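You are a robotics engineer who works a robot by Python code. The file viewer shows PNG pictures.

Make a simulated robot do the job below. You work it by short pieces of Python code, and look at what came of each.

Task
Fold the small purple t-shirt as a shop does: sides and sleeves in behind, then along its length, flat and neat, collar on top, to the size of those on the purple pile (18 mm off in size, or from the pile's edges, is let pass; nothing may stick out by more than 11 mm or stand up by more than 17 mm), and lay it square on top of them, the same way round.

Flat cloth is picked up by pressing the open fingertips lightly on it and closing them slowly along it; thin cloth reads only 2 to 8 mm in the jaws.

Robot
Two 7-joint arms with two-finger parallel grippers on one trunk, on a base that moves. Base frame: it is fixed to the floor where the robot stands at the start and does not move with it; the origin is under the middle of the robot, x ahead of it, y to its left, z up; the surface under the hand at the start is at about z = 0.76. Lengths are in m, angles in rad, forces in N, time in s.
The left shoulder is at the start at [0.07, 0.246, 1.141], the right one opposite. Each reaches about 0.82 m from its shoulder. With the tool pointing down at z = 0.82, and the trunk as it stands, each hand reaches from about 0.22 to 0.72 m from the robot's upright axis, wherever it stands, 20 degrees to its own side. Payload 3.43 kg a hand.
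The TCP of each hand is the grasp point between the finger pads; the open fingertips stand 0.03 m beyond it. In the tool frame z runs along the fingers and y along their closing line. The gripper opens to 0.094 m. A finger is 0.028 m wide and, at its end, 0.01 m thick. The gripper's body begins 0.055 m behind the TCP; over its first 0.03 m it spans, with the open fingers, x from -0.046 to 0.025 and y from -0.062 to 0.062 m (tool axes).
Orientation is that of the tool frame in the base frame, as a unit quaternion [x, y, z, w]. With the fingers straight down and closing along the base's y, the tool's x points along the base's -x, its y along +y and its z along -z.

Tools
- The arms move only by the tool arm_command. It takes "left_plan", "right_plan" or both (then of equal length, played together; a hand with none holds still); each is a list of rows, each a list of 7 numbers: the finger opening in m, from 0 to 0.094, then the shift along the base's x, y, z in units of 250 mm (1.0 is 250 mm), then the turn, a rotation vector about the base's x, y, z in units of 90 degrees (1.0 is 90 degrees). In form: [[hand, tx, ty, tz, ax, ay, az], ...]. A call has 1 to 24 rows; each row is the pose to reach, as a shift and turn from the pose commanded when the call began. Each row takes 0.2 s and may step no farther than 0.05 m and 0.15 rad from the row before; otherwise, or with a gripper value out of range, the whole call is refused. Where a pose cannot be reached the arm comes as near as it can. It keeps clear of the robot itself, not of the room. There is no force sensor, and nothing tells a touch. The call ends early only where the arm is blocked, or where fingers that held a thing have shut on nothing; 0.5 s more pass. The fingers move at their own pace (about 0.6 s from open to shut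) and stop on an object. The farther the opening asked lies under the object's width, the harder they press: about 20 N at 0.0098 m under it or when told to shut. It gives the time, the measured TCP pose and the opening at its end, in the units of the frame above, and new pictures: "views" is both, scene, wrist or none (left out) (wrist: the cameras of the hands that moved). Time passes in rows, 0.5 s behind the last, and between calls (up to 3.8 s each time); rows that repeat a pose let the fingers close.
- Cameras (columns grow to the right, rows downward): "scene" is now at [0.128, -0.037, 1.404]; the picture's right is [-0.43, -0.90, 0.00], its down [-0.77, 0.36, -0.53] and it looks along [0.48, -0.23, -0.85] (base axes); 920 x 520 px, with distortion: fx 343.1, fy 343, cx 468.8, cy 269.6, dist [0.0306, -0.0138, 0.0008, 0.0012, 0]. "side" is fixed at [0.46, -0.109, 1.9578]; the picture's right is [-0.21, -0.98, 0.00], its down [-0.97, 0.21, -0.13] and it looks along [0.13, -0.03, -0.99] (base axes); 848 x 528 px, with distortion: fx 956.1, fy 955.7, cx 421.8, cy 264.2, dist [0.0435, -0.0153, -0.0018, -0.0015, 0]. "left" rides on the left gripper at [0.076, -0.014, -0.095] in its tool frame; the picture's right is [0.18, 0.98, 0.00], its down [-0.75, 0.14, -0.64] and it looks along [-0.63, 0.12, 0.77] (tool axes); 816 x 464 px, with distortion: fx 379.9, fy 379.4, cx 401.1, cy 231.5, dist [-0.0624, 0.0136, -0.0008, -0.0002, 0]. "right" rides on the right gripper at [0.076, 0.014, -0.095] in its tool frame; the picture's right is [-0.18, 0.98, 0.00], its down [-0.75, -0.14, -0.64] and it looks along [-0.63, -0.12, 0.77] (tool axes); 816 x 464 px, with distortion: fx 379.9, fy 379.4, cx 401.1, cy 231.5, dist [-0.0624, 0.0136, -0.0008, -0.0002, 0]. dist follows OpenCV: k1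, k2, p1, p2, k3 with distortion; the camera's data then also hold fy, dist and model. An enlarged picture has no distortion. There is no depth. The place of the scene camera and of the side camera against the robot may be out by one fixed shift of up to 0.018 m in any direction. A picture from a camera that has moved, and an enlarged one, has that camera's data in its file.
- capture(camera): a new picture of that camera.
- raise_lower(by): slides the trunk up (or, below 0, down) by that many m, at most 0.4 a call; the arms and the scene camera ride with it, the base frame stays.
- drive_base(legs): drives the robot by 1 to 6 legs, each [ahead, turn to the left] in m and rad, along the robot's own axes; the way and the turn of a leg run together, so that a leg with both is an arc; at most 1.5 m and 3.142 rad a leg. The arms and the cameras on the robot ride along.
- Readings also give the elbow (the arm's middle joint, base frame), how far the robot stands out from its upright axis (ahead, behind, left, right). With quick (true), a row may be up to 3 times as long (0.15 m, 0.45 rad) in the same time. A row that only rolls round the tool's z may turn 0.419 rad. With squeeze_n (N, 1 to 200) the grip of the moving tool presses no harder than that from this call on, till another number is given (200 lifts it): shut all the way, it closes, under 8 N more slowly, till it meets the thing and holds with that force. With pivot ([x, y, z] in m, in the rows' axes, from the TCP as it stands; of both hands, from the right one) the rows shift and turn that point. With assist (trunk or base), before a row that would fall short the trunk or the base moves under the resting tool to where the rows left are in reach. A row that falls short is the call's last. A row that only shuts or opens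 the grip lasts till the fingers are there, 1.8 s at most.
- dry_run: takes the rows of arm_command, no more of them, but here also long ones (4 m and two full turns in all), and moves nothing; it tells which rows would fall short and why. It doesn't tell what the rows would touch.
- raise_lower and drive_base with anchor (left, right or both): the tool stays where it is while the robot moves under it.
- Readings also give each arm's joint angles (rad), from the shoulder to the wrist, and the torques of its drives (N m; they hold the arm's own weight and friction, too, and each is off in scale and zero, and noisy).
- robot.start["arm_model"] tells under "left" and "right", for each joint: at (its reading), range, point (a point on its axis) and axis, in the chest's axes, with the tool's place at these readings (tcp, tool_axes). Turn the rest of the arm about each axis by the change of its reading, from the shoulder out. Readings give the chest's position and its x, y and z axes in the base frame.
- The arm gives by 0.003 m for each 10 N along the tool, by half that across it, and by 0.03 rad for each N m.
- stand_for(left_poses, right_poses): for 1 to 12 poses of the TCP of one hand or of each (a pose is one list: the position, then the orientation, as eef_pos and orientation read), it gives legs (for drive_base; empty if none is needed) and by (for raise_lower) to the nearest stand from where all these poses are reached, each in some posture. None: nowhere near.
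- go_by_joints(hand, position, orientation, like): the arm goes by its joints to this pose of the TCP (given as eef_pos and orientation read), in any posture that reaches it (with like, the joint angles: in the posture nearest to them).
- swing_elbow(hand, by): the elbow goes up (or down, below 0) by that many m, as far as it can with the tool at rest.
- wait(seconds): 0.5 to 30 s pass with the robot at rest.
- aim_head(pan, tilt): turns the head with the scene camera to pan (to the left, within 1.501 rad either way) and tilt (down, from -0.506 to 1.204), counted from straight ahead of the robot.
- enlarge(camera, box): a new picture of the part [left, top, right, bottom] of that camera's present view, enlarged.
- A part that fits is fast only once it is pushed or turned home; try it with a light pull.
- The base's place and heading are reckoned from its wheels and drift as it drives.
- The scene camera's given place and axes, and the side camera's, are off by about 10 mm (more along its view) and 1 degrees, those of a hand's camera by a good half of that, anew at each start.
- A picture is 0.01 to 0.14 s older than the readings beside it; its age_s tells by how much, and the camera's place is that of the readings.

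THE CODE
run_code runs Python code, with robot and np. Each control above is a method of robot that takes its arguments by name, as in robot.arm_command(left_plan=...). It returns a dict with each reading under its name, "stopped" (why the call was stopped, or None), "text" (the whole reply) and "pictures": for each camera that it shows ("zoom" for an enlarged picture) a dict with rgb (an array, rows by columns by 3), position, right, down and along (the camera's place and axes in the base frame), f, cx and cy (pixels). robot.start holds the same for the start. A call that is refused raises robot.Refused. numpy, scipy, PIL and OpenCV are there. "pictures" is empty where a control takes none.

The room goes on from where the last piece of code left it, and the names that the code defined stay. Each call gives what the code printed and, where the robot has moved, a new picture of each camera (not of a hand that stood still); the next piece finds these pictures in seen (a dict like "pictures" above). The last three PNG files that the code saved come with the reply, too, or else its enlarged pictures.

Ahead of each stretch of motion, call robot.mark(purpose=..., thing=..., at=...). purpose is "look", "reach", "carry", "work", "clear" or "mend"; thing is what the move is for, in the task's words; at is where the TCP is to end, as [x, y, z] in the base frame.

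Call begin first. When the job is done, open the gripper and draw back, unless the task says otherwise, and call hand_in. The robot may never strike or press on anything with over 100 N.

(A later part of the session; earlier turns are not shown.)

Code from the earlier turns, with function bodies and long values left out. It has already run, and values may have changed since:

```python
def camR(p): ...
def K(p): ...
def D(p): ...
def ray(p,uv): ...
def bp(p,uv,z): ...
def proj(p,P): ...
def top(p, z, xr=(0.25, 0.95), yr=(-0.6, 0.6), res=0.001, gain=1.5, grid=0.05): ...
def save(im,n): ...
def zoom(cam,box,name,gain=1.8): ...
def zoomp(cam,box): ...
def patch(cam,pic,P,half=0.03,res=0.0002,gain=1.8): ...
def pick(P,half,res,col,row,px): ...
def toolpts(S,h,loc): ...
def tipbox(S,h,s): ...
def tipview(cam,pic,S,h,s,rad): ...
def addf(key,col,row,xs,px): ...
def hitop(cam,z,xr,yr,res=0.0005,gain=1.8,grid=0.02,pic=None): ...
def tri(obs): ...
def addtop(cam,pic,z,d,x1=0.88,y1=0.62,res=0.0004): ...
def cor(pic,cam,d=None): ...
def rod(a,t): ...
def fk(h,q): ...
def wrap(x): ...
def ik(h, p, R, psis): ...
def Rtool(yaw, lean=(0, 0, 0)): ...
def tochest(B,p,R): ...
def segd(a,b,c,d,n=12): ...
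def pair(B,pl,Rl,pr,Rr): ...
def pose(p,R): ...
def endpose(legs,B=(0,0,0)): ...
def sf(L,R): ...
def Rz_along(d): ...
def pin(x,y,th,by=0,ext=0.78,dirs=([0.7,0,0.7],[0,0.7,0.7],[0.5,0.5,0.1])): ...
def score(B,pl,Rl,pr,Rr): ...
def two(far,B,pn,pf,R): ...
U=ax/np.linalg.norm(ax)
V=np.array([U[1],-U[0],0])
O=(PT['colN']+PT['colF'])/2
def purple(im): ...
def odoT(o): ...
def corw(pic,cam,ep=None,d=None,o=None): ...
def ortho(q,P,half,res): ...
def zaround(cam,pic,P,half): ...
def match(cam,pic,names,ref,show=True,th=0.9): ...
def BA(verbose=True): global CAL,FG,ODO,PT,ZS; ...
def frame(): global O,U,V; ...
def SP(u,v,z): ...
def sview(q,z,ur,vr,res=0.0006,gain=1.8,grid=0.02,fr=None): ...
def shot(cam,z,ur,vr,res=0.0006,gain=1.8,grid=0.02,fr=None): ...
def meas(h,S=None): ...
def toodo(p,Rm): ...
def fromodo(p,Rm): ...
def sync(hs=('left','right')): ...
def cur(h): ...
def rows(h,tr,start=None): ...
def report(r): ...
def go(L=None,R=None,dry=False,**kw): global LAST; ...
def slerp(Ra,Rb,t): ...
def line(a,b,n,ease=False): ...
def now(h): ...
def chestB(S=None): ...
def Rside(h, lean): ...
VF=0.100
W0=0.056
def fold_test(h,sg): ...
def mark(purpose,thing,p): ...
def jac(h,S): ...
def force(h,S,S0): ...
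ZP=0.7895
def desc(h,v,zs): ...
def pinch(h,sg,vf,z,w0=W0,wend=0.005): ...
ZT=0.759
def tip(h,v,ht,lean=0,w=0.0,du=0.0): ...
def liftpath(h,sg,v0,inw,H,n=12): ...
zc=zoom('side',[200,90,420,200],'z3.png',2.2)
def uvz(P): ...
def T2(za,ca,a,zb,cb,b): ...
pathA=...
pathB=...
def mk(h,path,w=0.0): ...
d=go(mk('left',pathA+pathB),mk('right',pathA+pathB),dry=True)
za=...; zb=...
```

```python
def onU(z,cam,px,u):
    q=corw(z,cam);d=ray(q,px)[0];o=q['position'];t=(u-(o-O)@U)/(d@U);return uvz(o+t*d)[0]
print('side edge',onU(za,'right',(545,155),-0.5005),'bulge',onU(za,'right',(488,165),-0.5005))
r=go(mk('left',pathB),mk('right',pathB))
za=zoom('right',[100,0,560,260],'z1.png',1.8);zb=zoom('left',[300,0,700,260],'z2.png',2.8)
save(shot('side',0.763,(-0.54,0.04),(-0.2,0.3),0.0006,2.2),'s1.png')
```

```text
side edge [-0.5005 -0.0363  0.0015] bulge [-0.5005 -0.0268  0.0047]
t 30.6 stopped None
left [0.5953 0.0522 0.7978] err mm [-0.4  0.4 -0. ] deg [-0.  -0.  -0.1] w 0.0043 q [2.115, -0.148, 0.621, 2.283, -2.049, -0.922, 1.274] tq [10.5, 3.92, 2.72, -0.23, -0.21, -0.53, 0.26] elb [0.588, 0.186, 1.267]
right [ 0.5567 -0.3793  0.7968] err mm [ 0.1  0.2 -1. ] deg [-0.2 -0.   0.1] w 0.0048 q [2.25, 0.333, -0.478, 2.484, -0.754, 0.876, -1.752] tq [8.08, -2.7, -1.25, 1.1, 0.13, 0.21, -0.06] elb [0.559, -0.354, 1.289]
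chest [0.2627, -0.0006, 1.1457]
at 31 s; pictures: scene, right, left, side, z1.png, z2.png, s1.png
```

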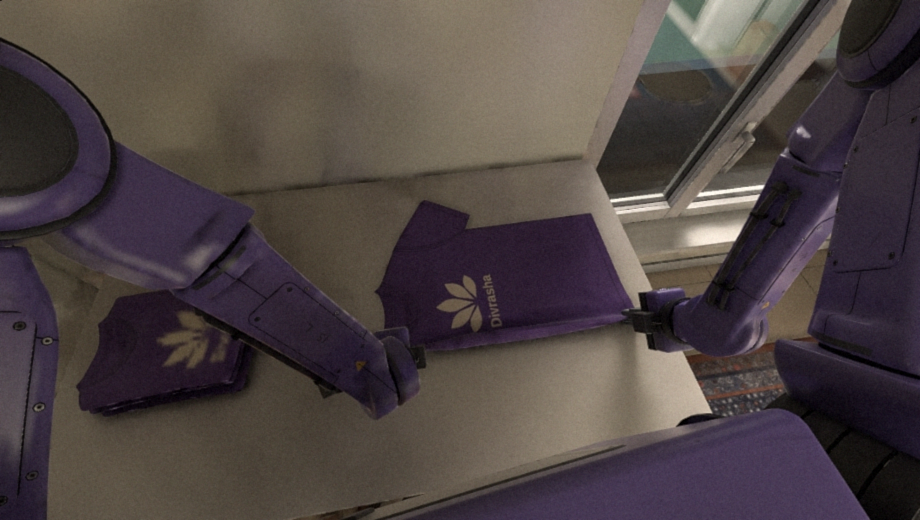

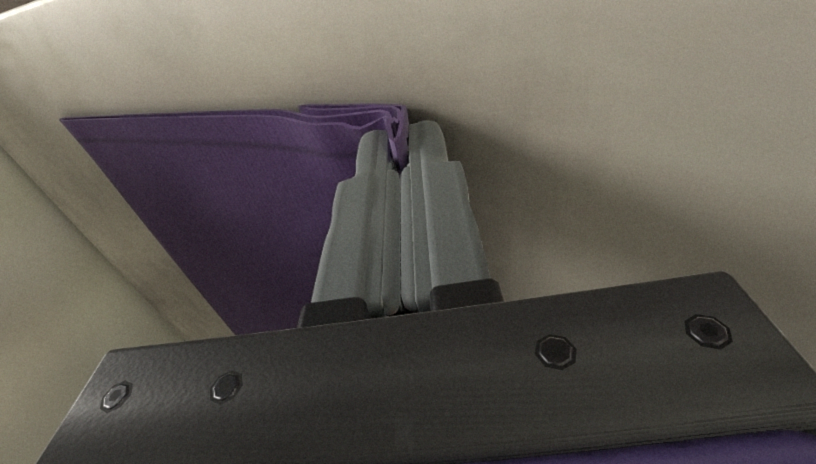

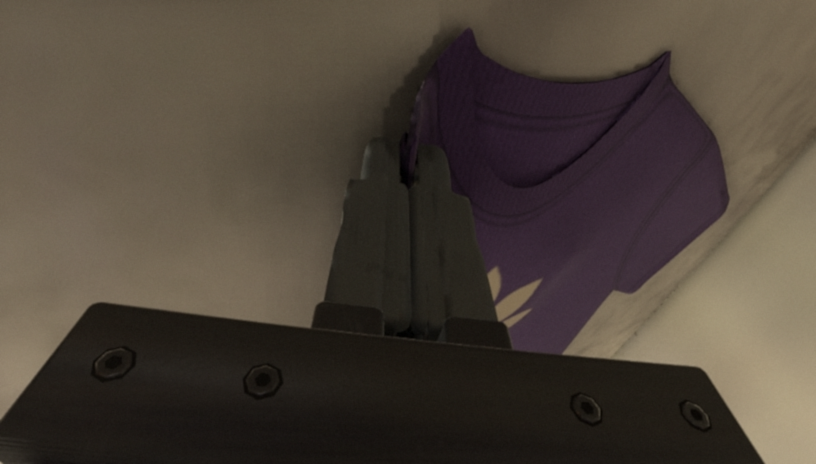

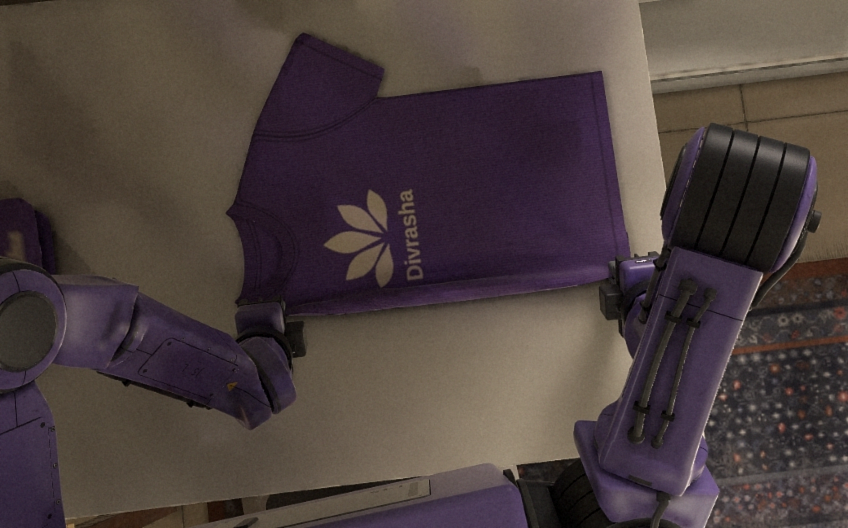

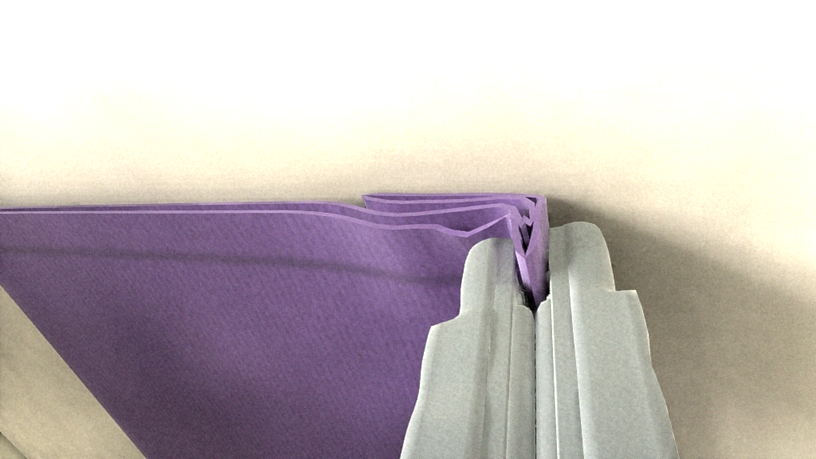

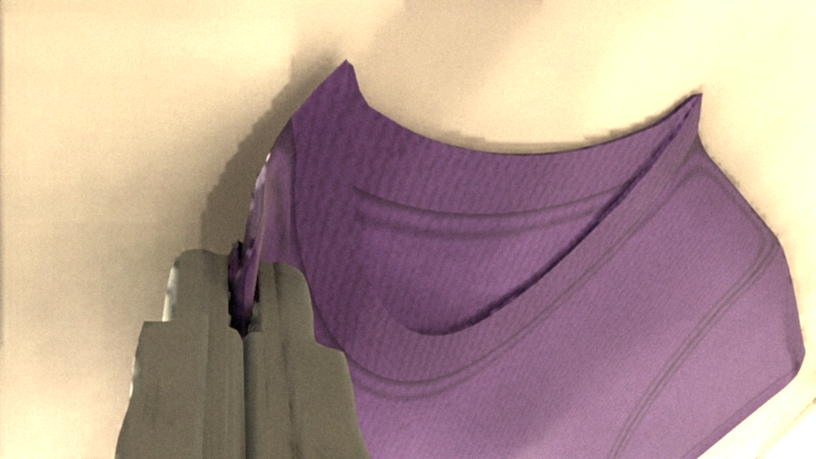

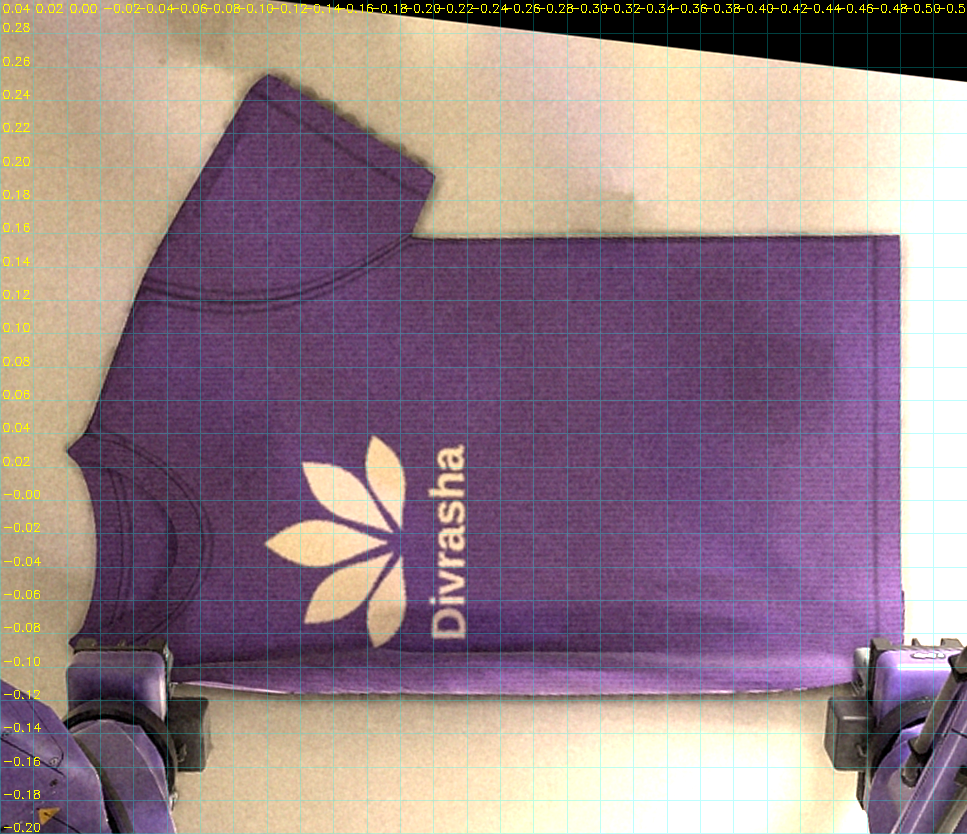

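```python
def rel(h,sg,v0,ln):
    seq=[(0.016,0.004,0.016,ln),(0.030,0.011,0.020,ln),(0.040,0.021,0.025,ln),(0.046,0.032,0.035,ln*0.9),(0.052,0.038,0.052,ln*0.7),(0.056,0.036,0.075,ln*0.45),(0.056,0.022,0.095,ln*0.2),(0.056,0.0,0.105,0)]
    return [tip(h,v0+sg*dv,ht,l,w,0.001) for w,dv,ht,l in seq]
L=rel('left',-1,-0.102,-25);Rr=rel('right',-1,-0.102,-25)
d=go(L,Rr,dry=True)
if 'every row' in d['text']:
    mark('clear',"the t-shirt's near fold",Rr[-1][1])
    r=go(L,Rr)
    save(shot('side',0.763,(-0.54,0.04),(-0.2,0.3),0.0006,2.2),'s1.png')
    save(shot('scene',0.763,(-0.54,0.04),(-0.2,0.3),0.0006,2.2),'s2.png')
```

```text
dry: right hand would fall short: row 2, 3, 4, 5, 6, 7 (row 2: joint 4 at its end (1 is at the shoulder); short by 0.007 m and 0.0 rad; another posture of the arm reaches the last pose; with assist the robot looks for a place from which the rows are in reach)
at 31 s; pictures: scene, side
```

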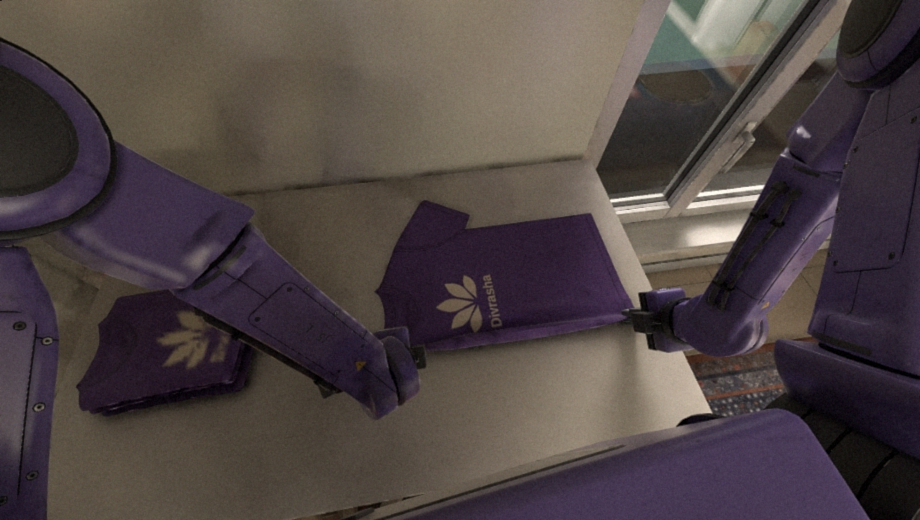

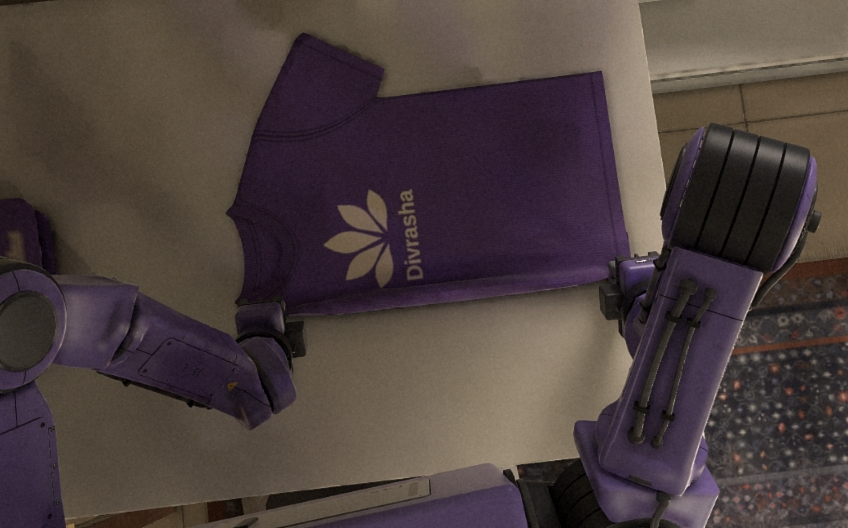

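```python
def rel(h,sg,v0,ln):
    seq=[(0.016,0.004,0.015,ln*0.92),(0.030,0.012,0.018,ln*0.78),(0.040,0.023,0.021,ln*0.58),(0.046,0.036,0.026,ln*0.36),(0.052,0.046,0.038,ln*0.15),(0.056,0.044,0.058,0),(0.056,0.026,0.078,0),(0.056,-0.005,0.09,0)]
    return [tip(h,v0+sg*dv,ht,l,w,0.001) for w,dv,ht,l in seq]
L=rel('left',-1,-0.102,-25);Rr=rel('right',-1,-0.102,-25)
d=go(L,Rr,dry=True)
if 'every row' in d['text']:
    mark('clear',"the t-shirt's near fold",Rr[-1][1])
    r=go(L,Rr)
    save(shot('side',0.763,(-0.54,0.04),(-0.2,0.3),0.0006,2.2),'s1.png')
    save(shot('scene',0.763,(-0.54,0.04),(-0.2,0.3),0.0006,2.2),'s2.png')
```

```text
dry: every row is in reach
t 32.8 stopped None
left [0.6131 0.0507 0.8788] err mm [-0.1  0.5  0.2] deg [-0.1  0.2  0.1] w 0.0561 q [2.262, 0.169, 0.747, 2.145, -0.939, -0.831, 0.038] tq [12.55, 3.26, 4.67, -2.41, -0.15, 0.02, 0.26] elb [0.569, 0.275, 1.309]
right [ 0.5738 -0.3807  0.8775] err mm [-0.3  0.3 -1.1] deg [ 0.2 -0.  -0. ] w 0.0557 q [2.784, 0.429, -0.436, 2.386, -0.625, -0.367, -1.264] tq [8.4, -5.17, 1.53, -2.67, 0.06, -0.07, -0.04] elb [0.449, -0.378, 1.374]
chest [0.2628, -0.0007, 1.1462]
at 33 s; pictures: scene, right, left, side, s1.png, s2.png
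```

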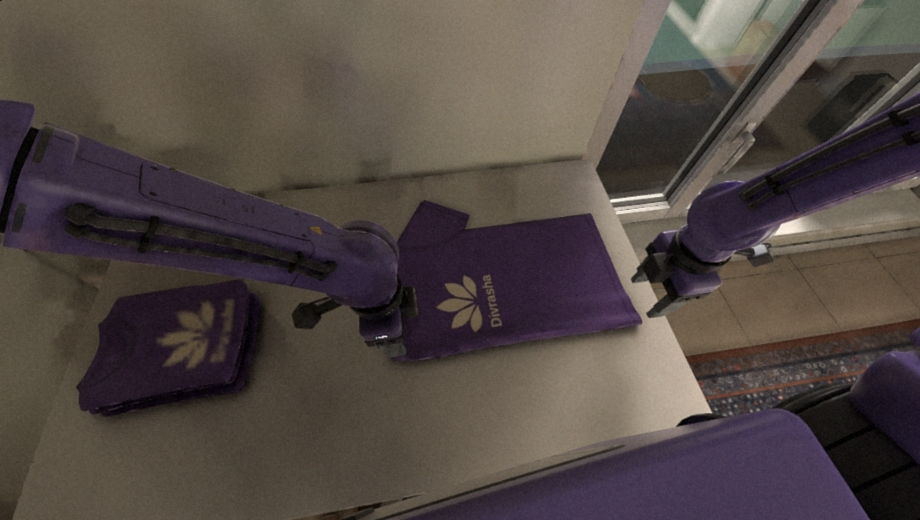

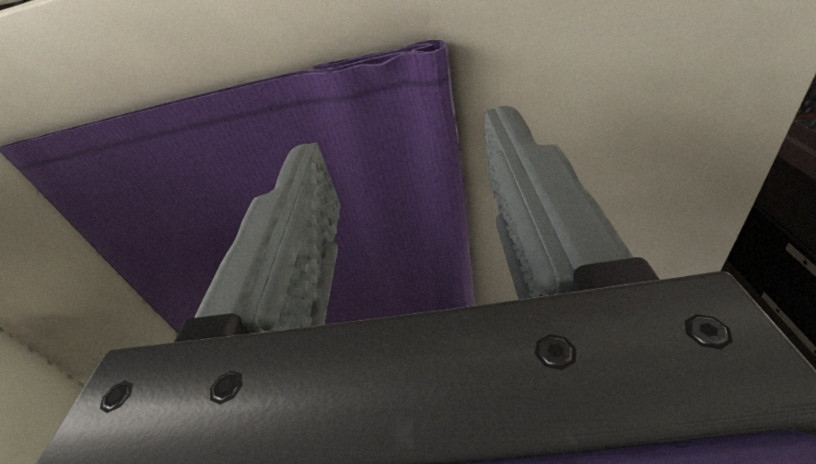

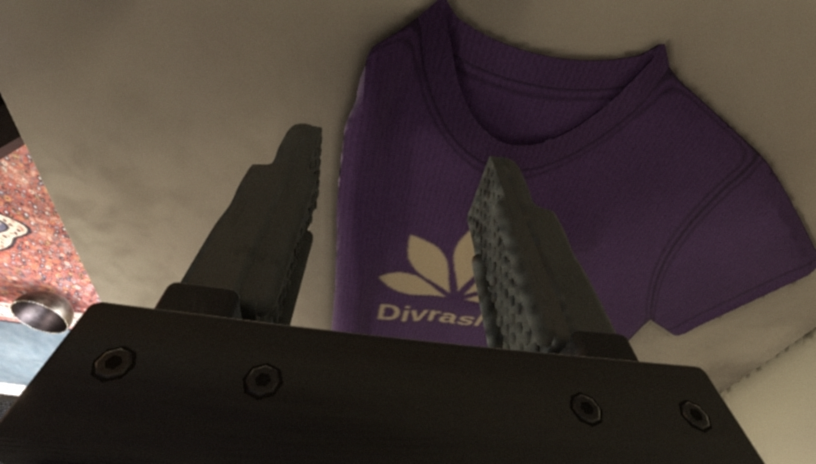

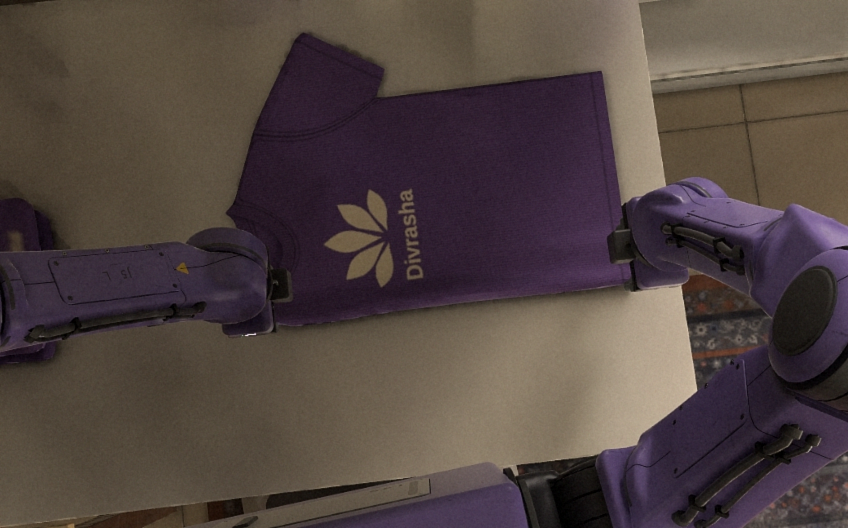

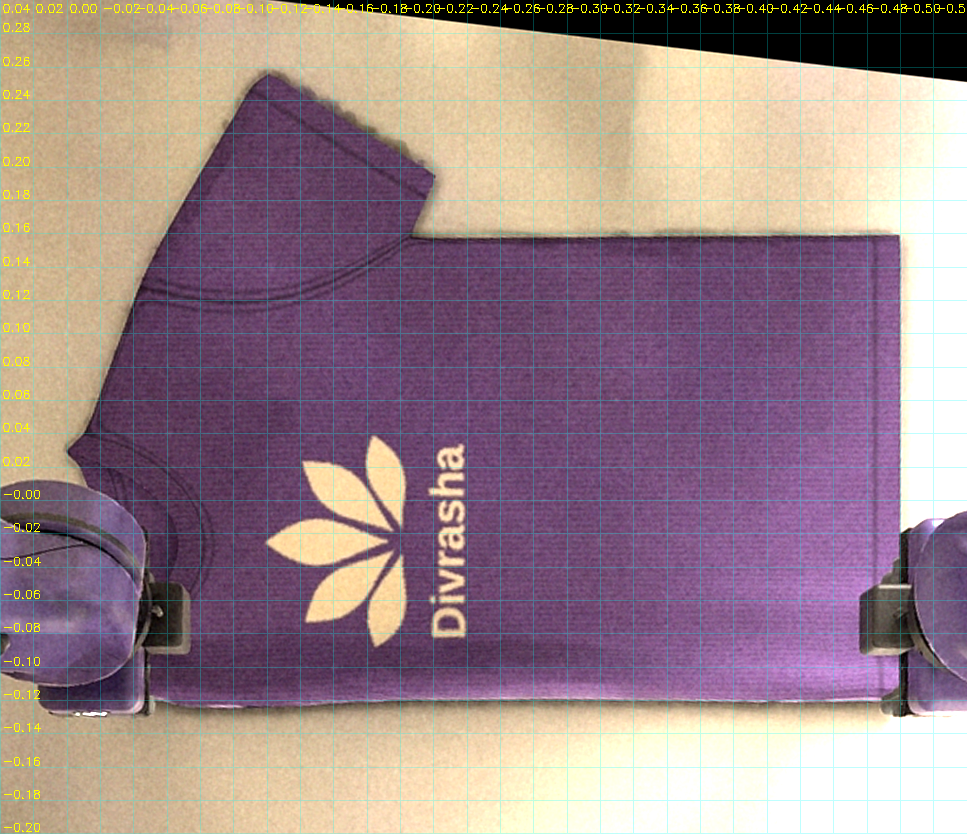

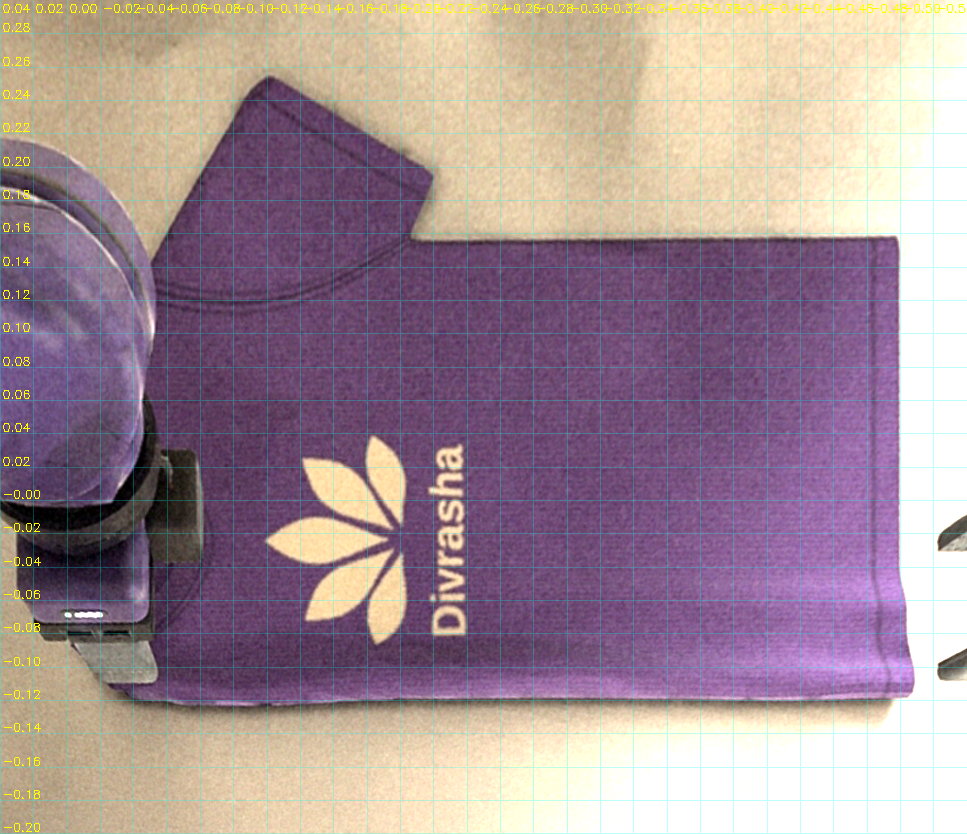

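```python
zoom('right',[290,15,480,125],'z1.png',1.8)
FR0=(O.copy(),U.copy(),V.copy())
O=O-0.0285*V;U=U-0.010*V;U/=np.linalg.norm(U);V=np.array([U[1],-U[0],0]);ANG=-np.degrees(np.arctan2(U[0],U[1]));print(ANG)
UH={'left':-0.052,'right':-0.481}
def appr(h):
    a=now(h);v_a=uvz(a[1])[0]
    seq=[(0.15,0.875),(0.36,0.868),(0.58,0.857),(0.78,0.842),(0.92,0.826),(0.985,0.811),(1,0.800),(1,0.794),(1,0.7915),(1,ZP)]
    e=SP(UH[h],VF,0)
    return [(W0,np.r_[(a[1]+(e-a[1])*t)[:2],z],slerp(a[2],Rside(h,0),t)) for t,z in seq]
L=appr('left');Rr=appr('right')
d=go(L,Rr,dry=True)
if 'every row' in d['text']:
    mark('reach',"the t-shirt's far fold line, at hem and shoulder",Rr[-1][1])
    r=go(L,Rr)
```

```text
-4.6066543320198825
dry: every row is in reach
t 35.1 stopped None
left [0.7813 0.0354 0.7926] err mm [-0.2  0.5  3.1] deg [-0.2 -0.2 -0. ] w 0.0561 q [1.785, 0.068, 0.752, 1.354, -0.813, -1.018, -0.367] tq [13.68, 1.28, 4.14, -2.11, 0.04, -0.19, 0.18] elb [0.621, 0.246, 1.181]
right [ 0.7474 -0.3925  0.7922] err mm [0.4 0.1 2.7] deg [-0.1 -0.1 -0.1] w 0.0558 q [2.15, 0.532, 0.012, 1.634, -0.449, -0.616, -1.243] tq [10.95, -3.53, 2.15, -2.86, 0.15, -0.01, -0.02] elb [0.558, -0.393, 1.252]
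chest [0.2613, -0.0001, 1.1453]
at 35 s; pictures: scene, right, left, side, z1.png
```

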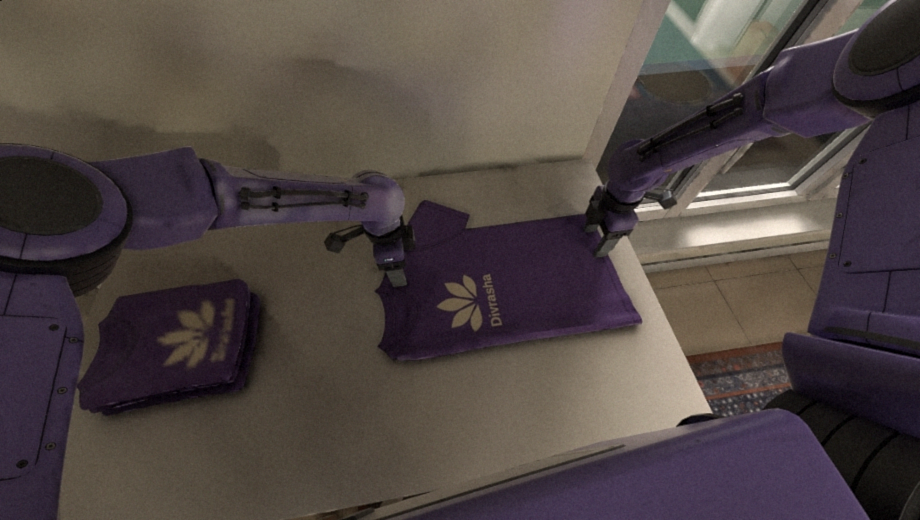

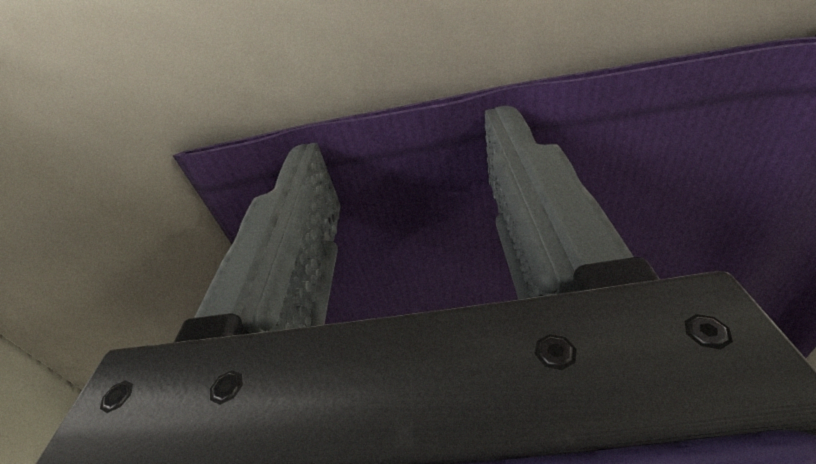

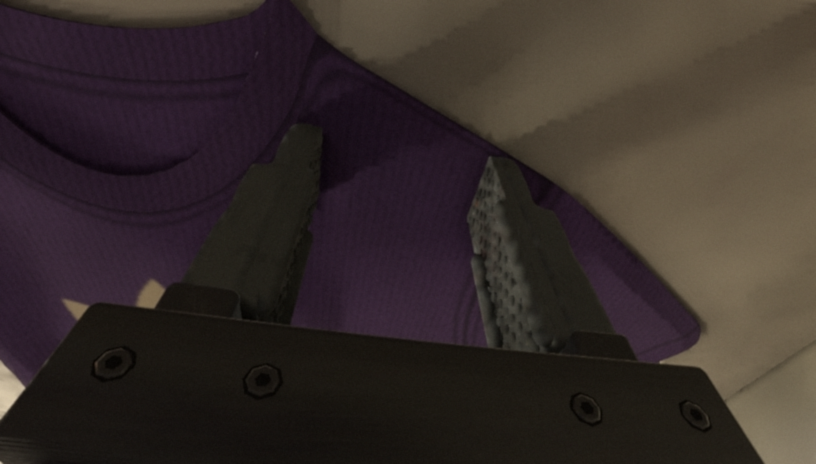

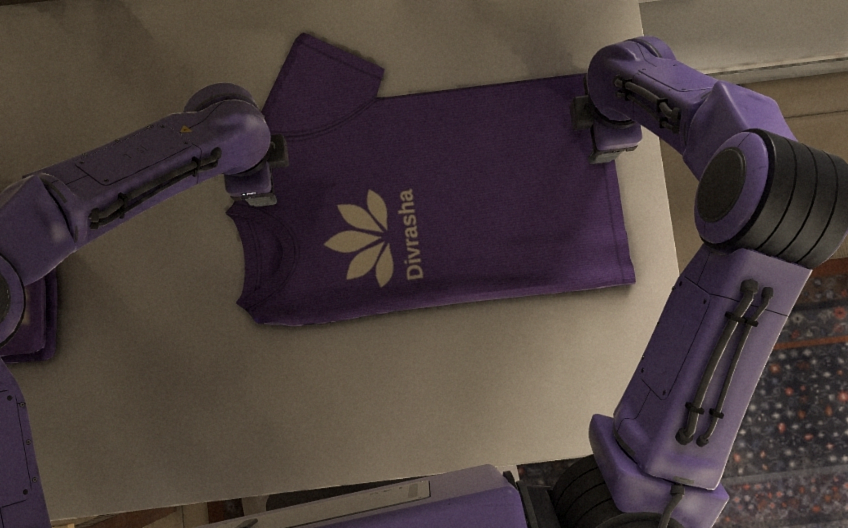

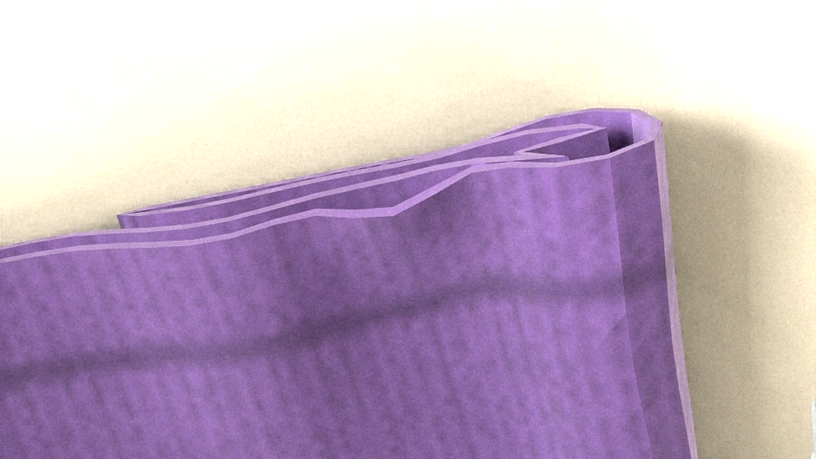

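```python
def pinch(h,sg,vf,z,w0=W0,wend=0.003):
    ws=[w0,0.050,0.044,0.038,0.032,0.026,0.020,0.014,0.007,0.0]
    out=[]
    for i,w in enumerate(ws):
        wn=max(ws[min(i+1,len(ws)-1)],wend)
        out.append((w,SP(UH[h],sg*(vf-(w0-wn)/2-0.001),z),Rside(h,0)))
    return out
mark('work',"pinch the t-shirt's far fold line",SP(UH['right'],VF-0.0275,ZP))
r=go(pinch('left',1,VF,ZP),pinch('right',1,VF,ZP))
zoom('right',[280,40,560,200],'z1.png',1.8);zoom('left',[270,50,550,210],'z2.png',2.5)
save(shot('side',0.763,(-0.54,0.04),(-0.15,0.3),0.0006,2.2),'s1.png')
```

```text
t 42.4 stopped None
left [0.7537 0.0376 0.7925] err mm [-0.4  0.4  3. ] deg [-0.3 -0.3 -0. ] w 0.0044 q [1.847, 0.079, 0.717, 1.494, -0.859, -0.941, -0.3] tq [13.52, 2.1, 3.9, -1.69, 0.02, -0.15, 0.24] elb [0.618, 0.25, 1.198]
right [ 0.7216 -0.3894  0.7923] err mm [2.  1.  2.8] deg [-0.2 -0.3  0.1] w 0.0076 q [2.21, 0.524, -0.047, 1.751, -0.496, -0.531, -1.239] tq [9.48, -2.76, 0.82, -1.14, 0.08, -0.53, -0.01] elb [0.552, -0.393, 1.265]
chest [0.2618, -0.0001, 1.145]
at 42 s; pictures: scene, right, left, side, z1.png, z2.png, s1.png
```

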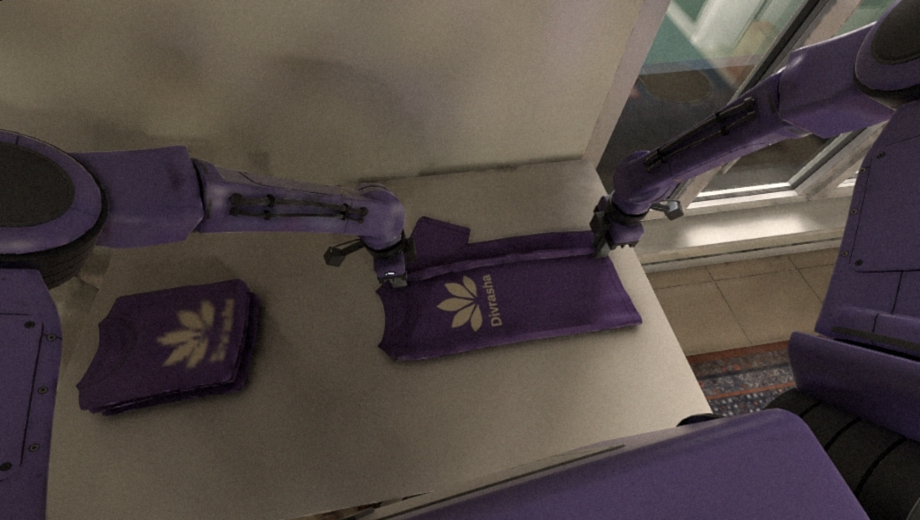

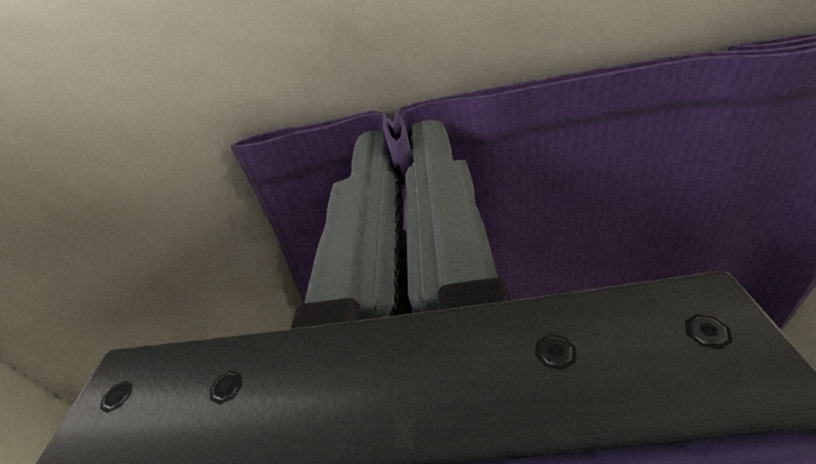

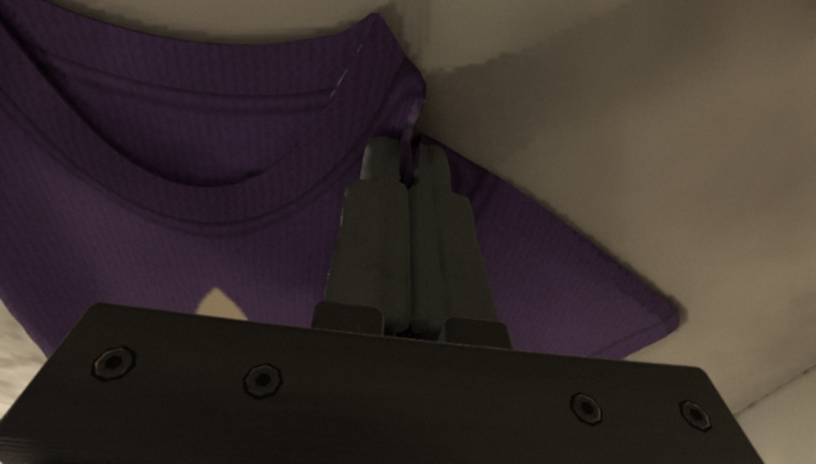

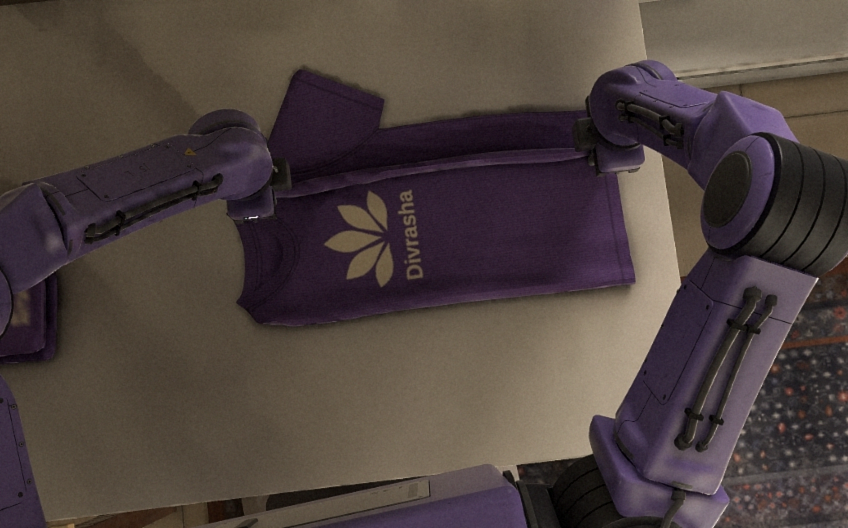

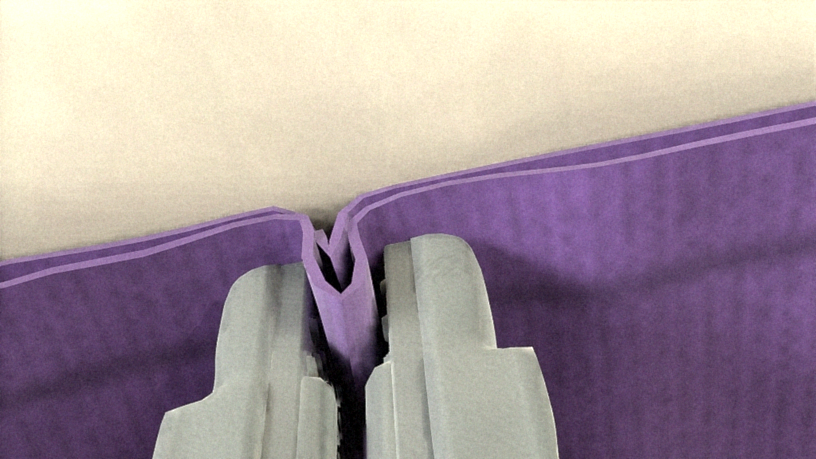

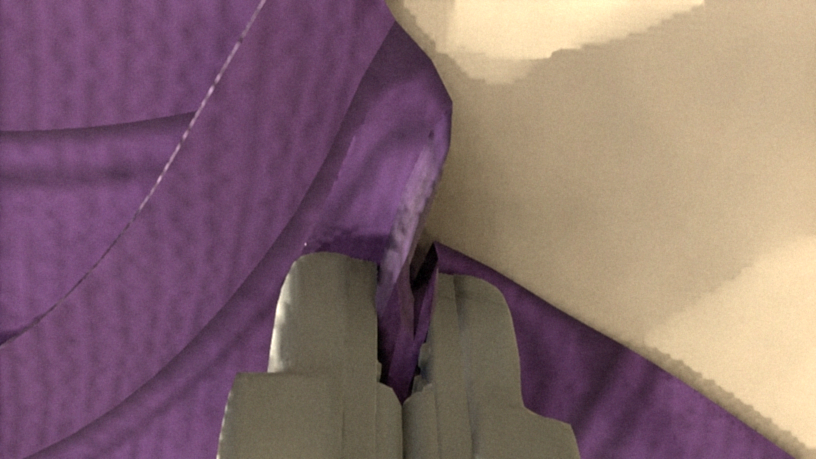

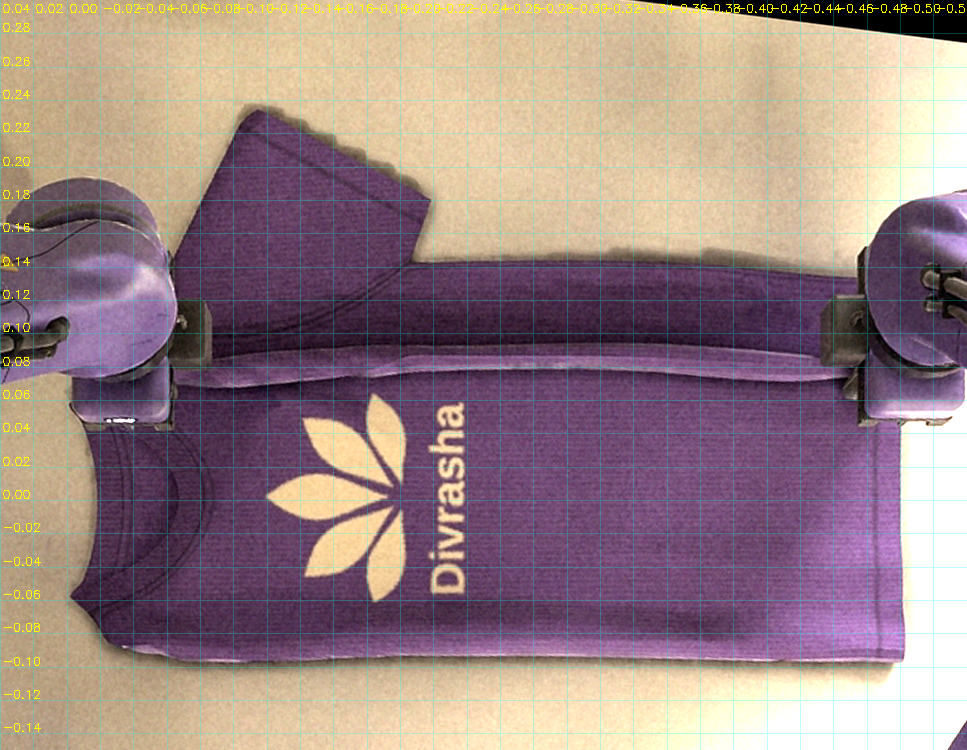

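```python
V0=0.0725
def liftpath2(h,v0,v1,H,n=13):
    out=[]
    for i in range(1,n+1):
        t=i/n;t=0.4*t+0.6*(3*t*t-2*t**3)
        out.append(tip(h,v0+(v1-v0)*t**1.3,0.004+(H-0.004)*(1-(1-t)**1.15),0,0.0,0.001*min(1,3*t)))
    return out
L=liftpath2('left',V0,-0.088,0.170);Rr=liftpath2('right',V0,-0.088,0.170)
print([round(float(np.hypot(uvz(a[1])[0][1]+0.096,uvz(a[1])[0][2]-0.0296-0.006)),3) for a in L])
d=go(L,Rr,dry=True)
if 'every row' in d['text']:
    mark('work',"fold the t-shirt's far side and sleeve in behind",Rr[-1][1])
    r=go(L,Rr)
    za=zoom('right',[240,0,520,170],'z1.png',2.0);zb=zoom('left',[300,0,620,260],'z2.png',2.8)
    save(shot('side',0.763,(-0.54,0.04),(-0.15,0.2),0.0006,2.2),'s1.png')
```

```text
[0.166, 0.161, 0.155, 0.148, 0.142, 0.138, 0.136, 0.138, 0.142, 0.148, 0.155, 0.161, 0.164]
dry: every row is in reach
t 45.8 stopped None
left [0.5939 0.0517 0.9583] err mm [-0.3  0.7 -0.3] deg [-0.2 -0.1 -0. ] w 0.0044 q [2.456, 0.297, 0.864, 2.244, -0.707, -1.005, 0.023] tq [10.67, 4.14, 4.57, -3.83, 0.01, -0.24, 0.2] elb [0.527, 0.309, 1.348]
right [ 0.5598 -0.3781  0.9571] err mm [ 0.2  0.5 -1.5] deg [0.  0.2 0.1] w 0.0039 q [2.948, -0.002, -0.536, 2.473, 0.358, -0.593, -2.047] tq [6.4, -2.88, -0.8, -4.44, -0.09, -0.11, 0.01] elb [0.414, -0.261, 1.42]
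chest [0.263, -0.0008, 1.1457]
at 47 s; pictures: scene, right, left, side, z1.png, z2.png, s1.png
```

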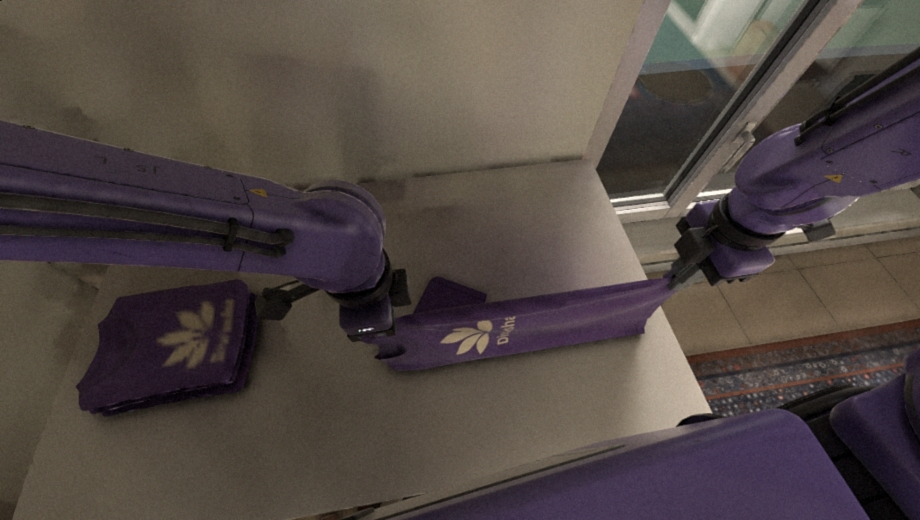

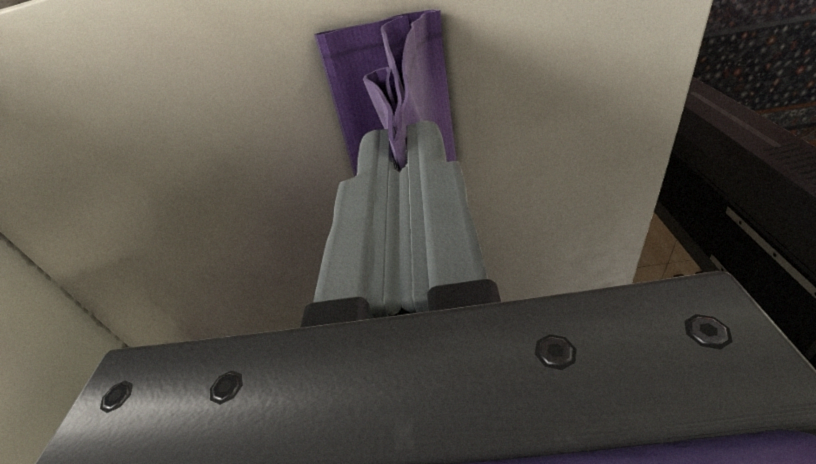

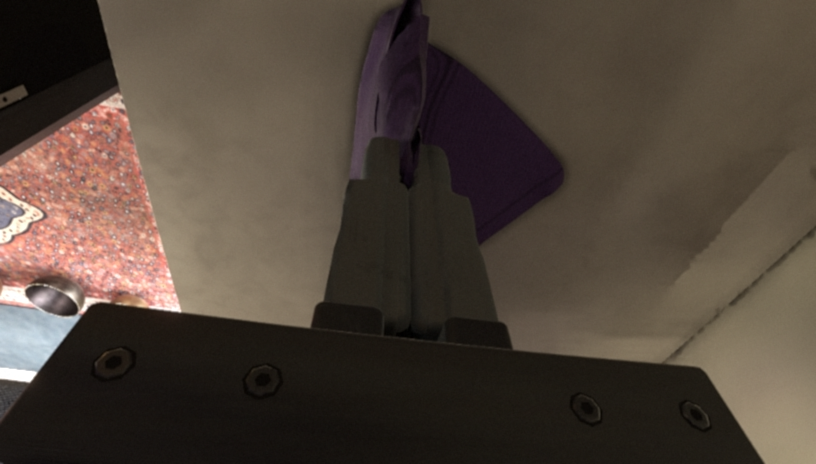

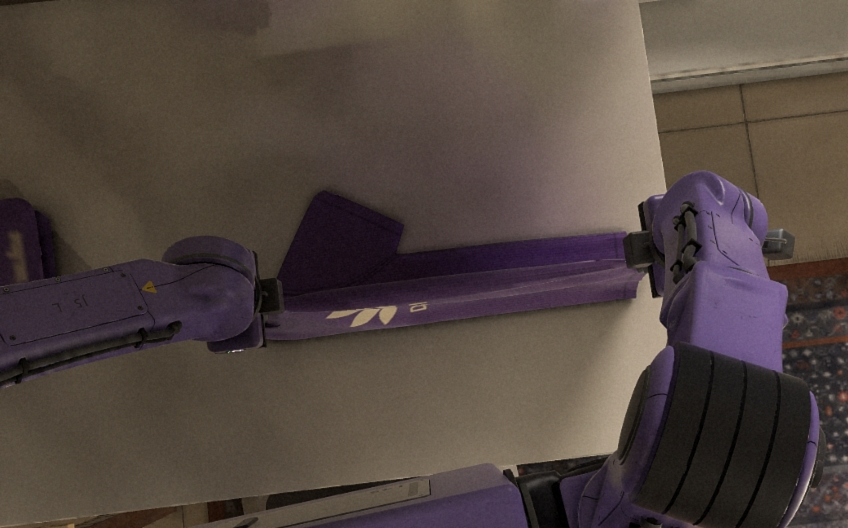

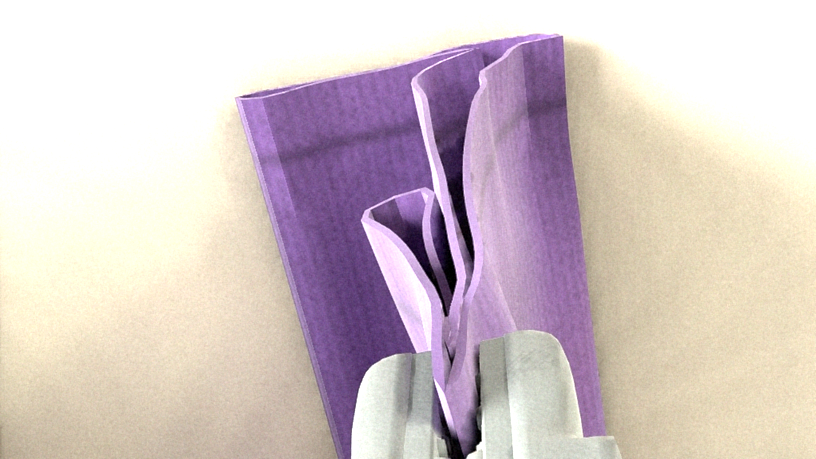

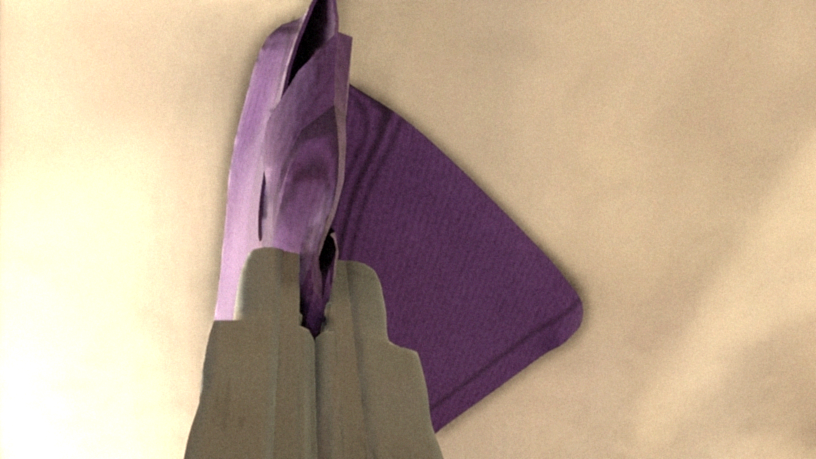

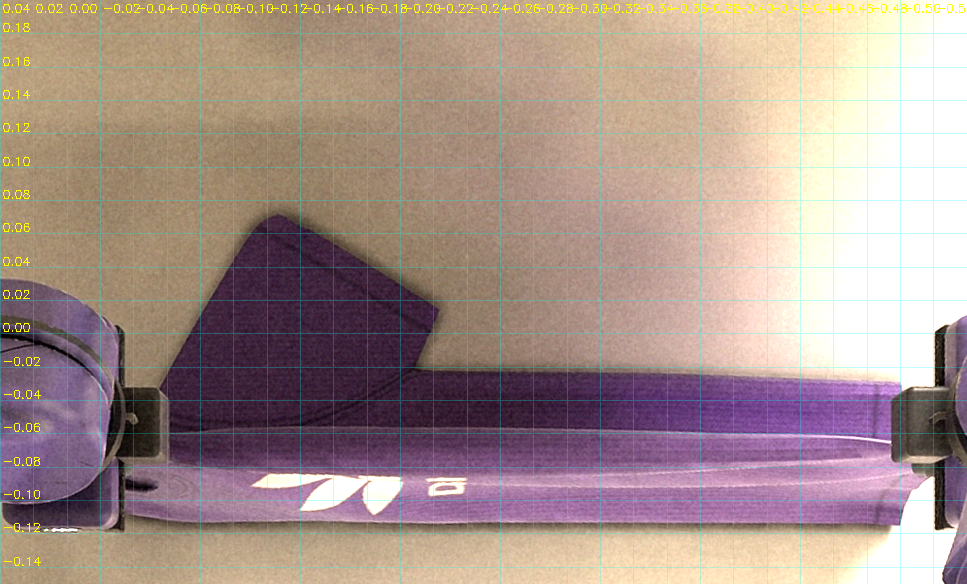

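```python
VN=0.074
pA=[(0.160,0.161,2),(0.152,0.154,4),(0.139,0.148,7),(0.124,0.140,10),(0.109,0.128,13),(0.095,0.114,16),(0.081,0.099,19),(0.068,0.085,21),(0.057,0.073,23),(0.047,0.063,25)]
pB=[(0.035,0.054,25),(0.022,0.046,25),(0.010,0.037,25),(0.001,0.027,25),(-0.004,0.018,25),(-0.006,0.012,25)]
pathA=[(VN-d_,h_,l_) for d_,h_,l_ in pA];pathB=[(VN-d_,h_,l_) for d_,h_,l_ in pB]
d=go(mk('left',pathA+pathB)+rel('left',1,0.08,25),mk('right',pathA+pathB)+rel('right',1,0.08,25),dry=True)
if 'every row' in d['text']:
    mark('work',"fold the t-shirt's far side and sleeve in behind",mk('right',pathB)[-1][1])
    r=go(mk('left',pathA),mk('right',pathA))
    za=zoom('right',[280,0,680,230],'z1.png',2.0);zb=zoom('left',[200,0,600,260],'z2.png',2.8)
    save(shot('side',0.763,(-0.54,0.04),(-0.15,0.2),0.0006,2.2),'s1.png')
```

```text
dry: every row is in reach
t 49.9 stopped None
left [0.7218 0.0411 0.8488] err mm [ 0.5  0.3 -0. ] deg [-0.  -0.2  0.1] w 0.0044 q [1.817, 0.099, 0.826, 1.316, -0.283, -1.522, -0.391] tq [16.81, 2.02, 5.82, -3.28, 0.24, -0.41, 0.23] elb [0.619, 0.253, 1.191]
right [ 0.6866 -0.3881  0.8474] err mm [-0.1  0.7 -1.4] deg [-0.  -0.2 -0. ] w 0.0039 q [2.152, 0.082, -0.349, 1.611, 0.497, -1.169, -1.614] tq [15.32, -2.29, -2.31, -3.98, -0.18, -0.49, -0.03] elb [0.589, -0.28, 1.275]
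chest [0.2629, -0.0007, 1.1449]
at 50 s; pictures: scene, right, left, side, z1.png, z2.png, s1.png
```

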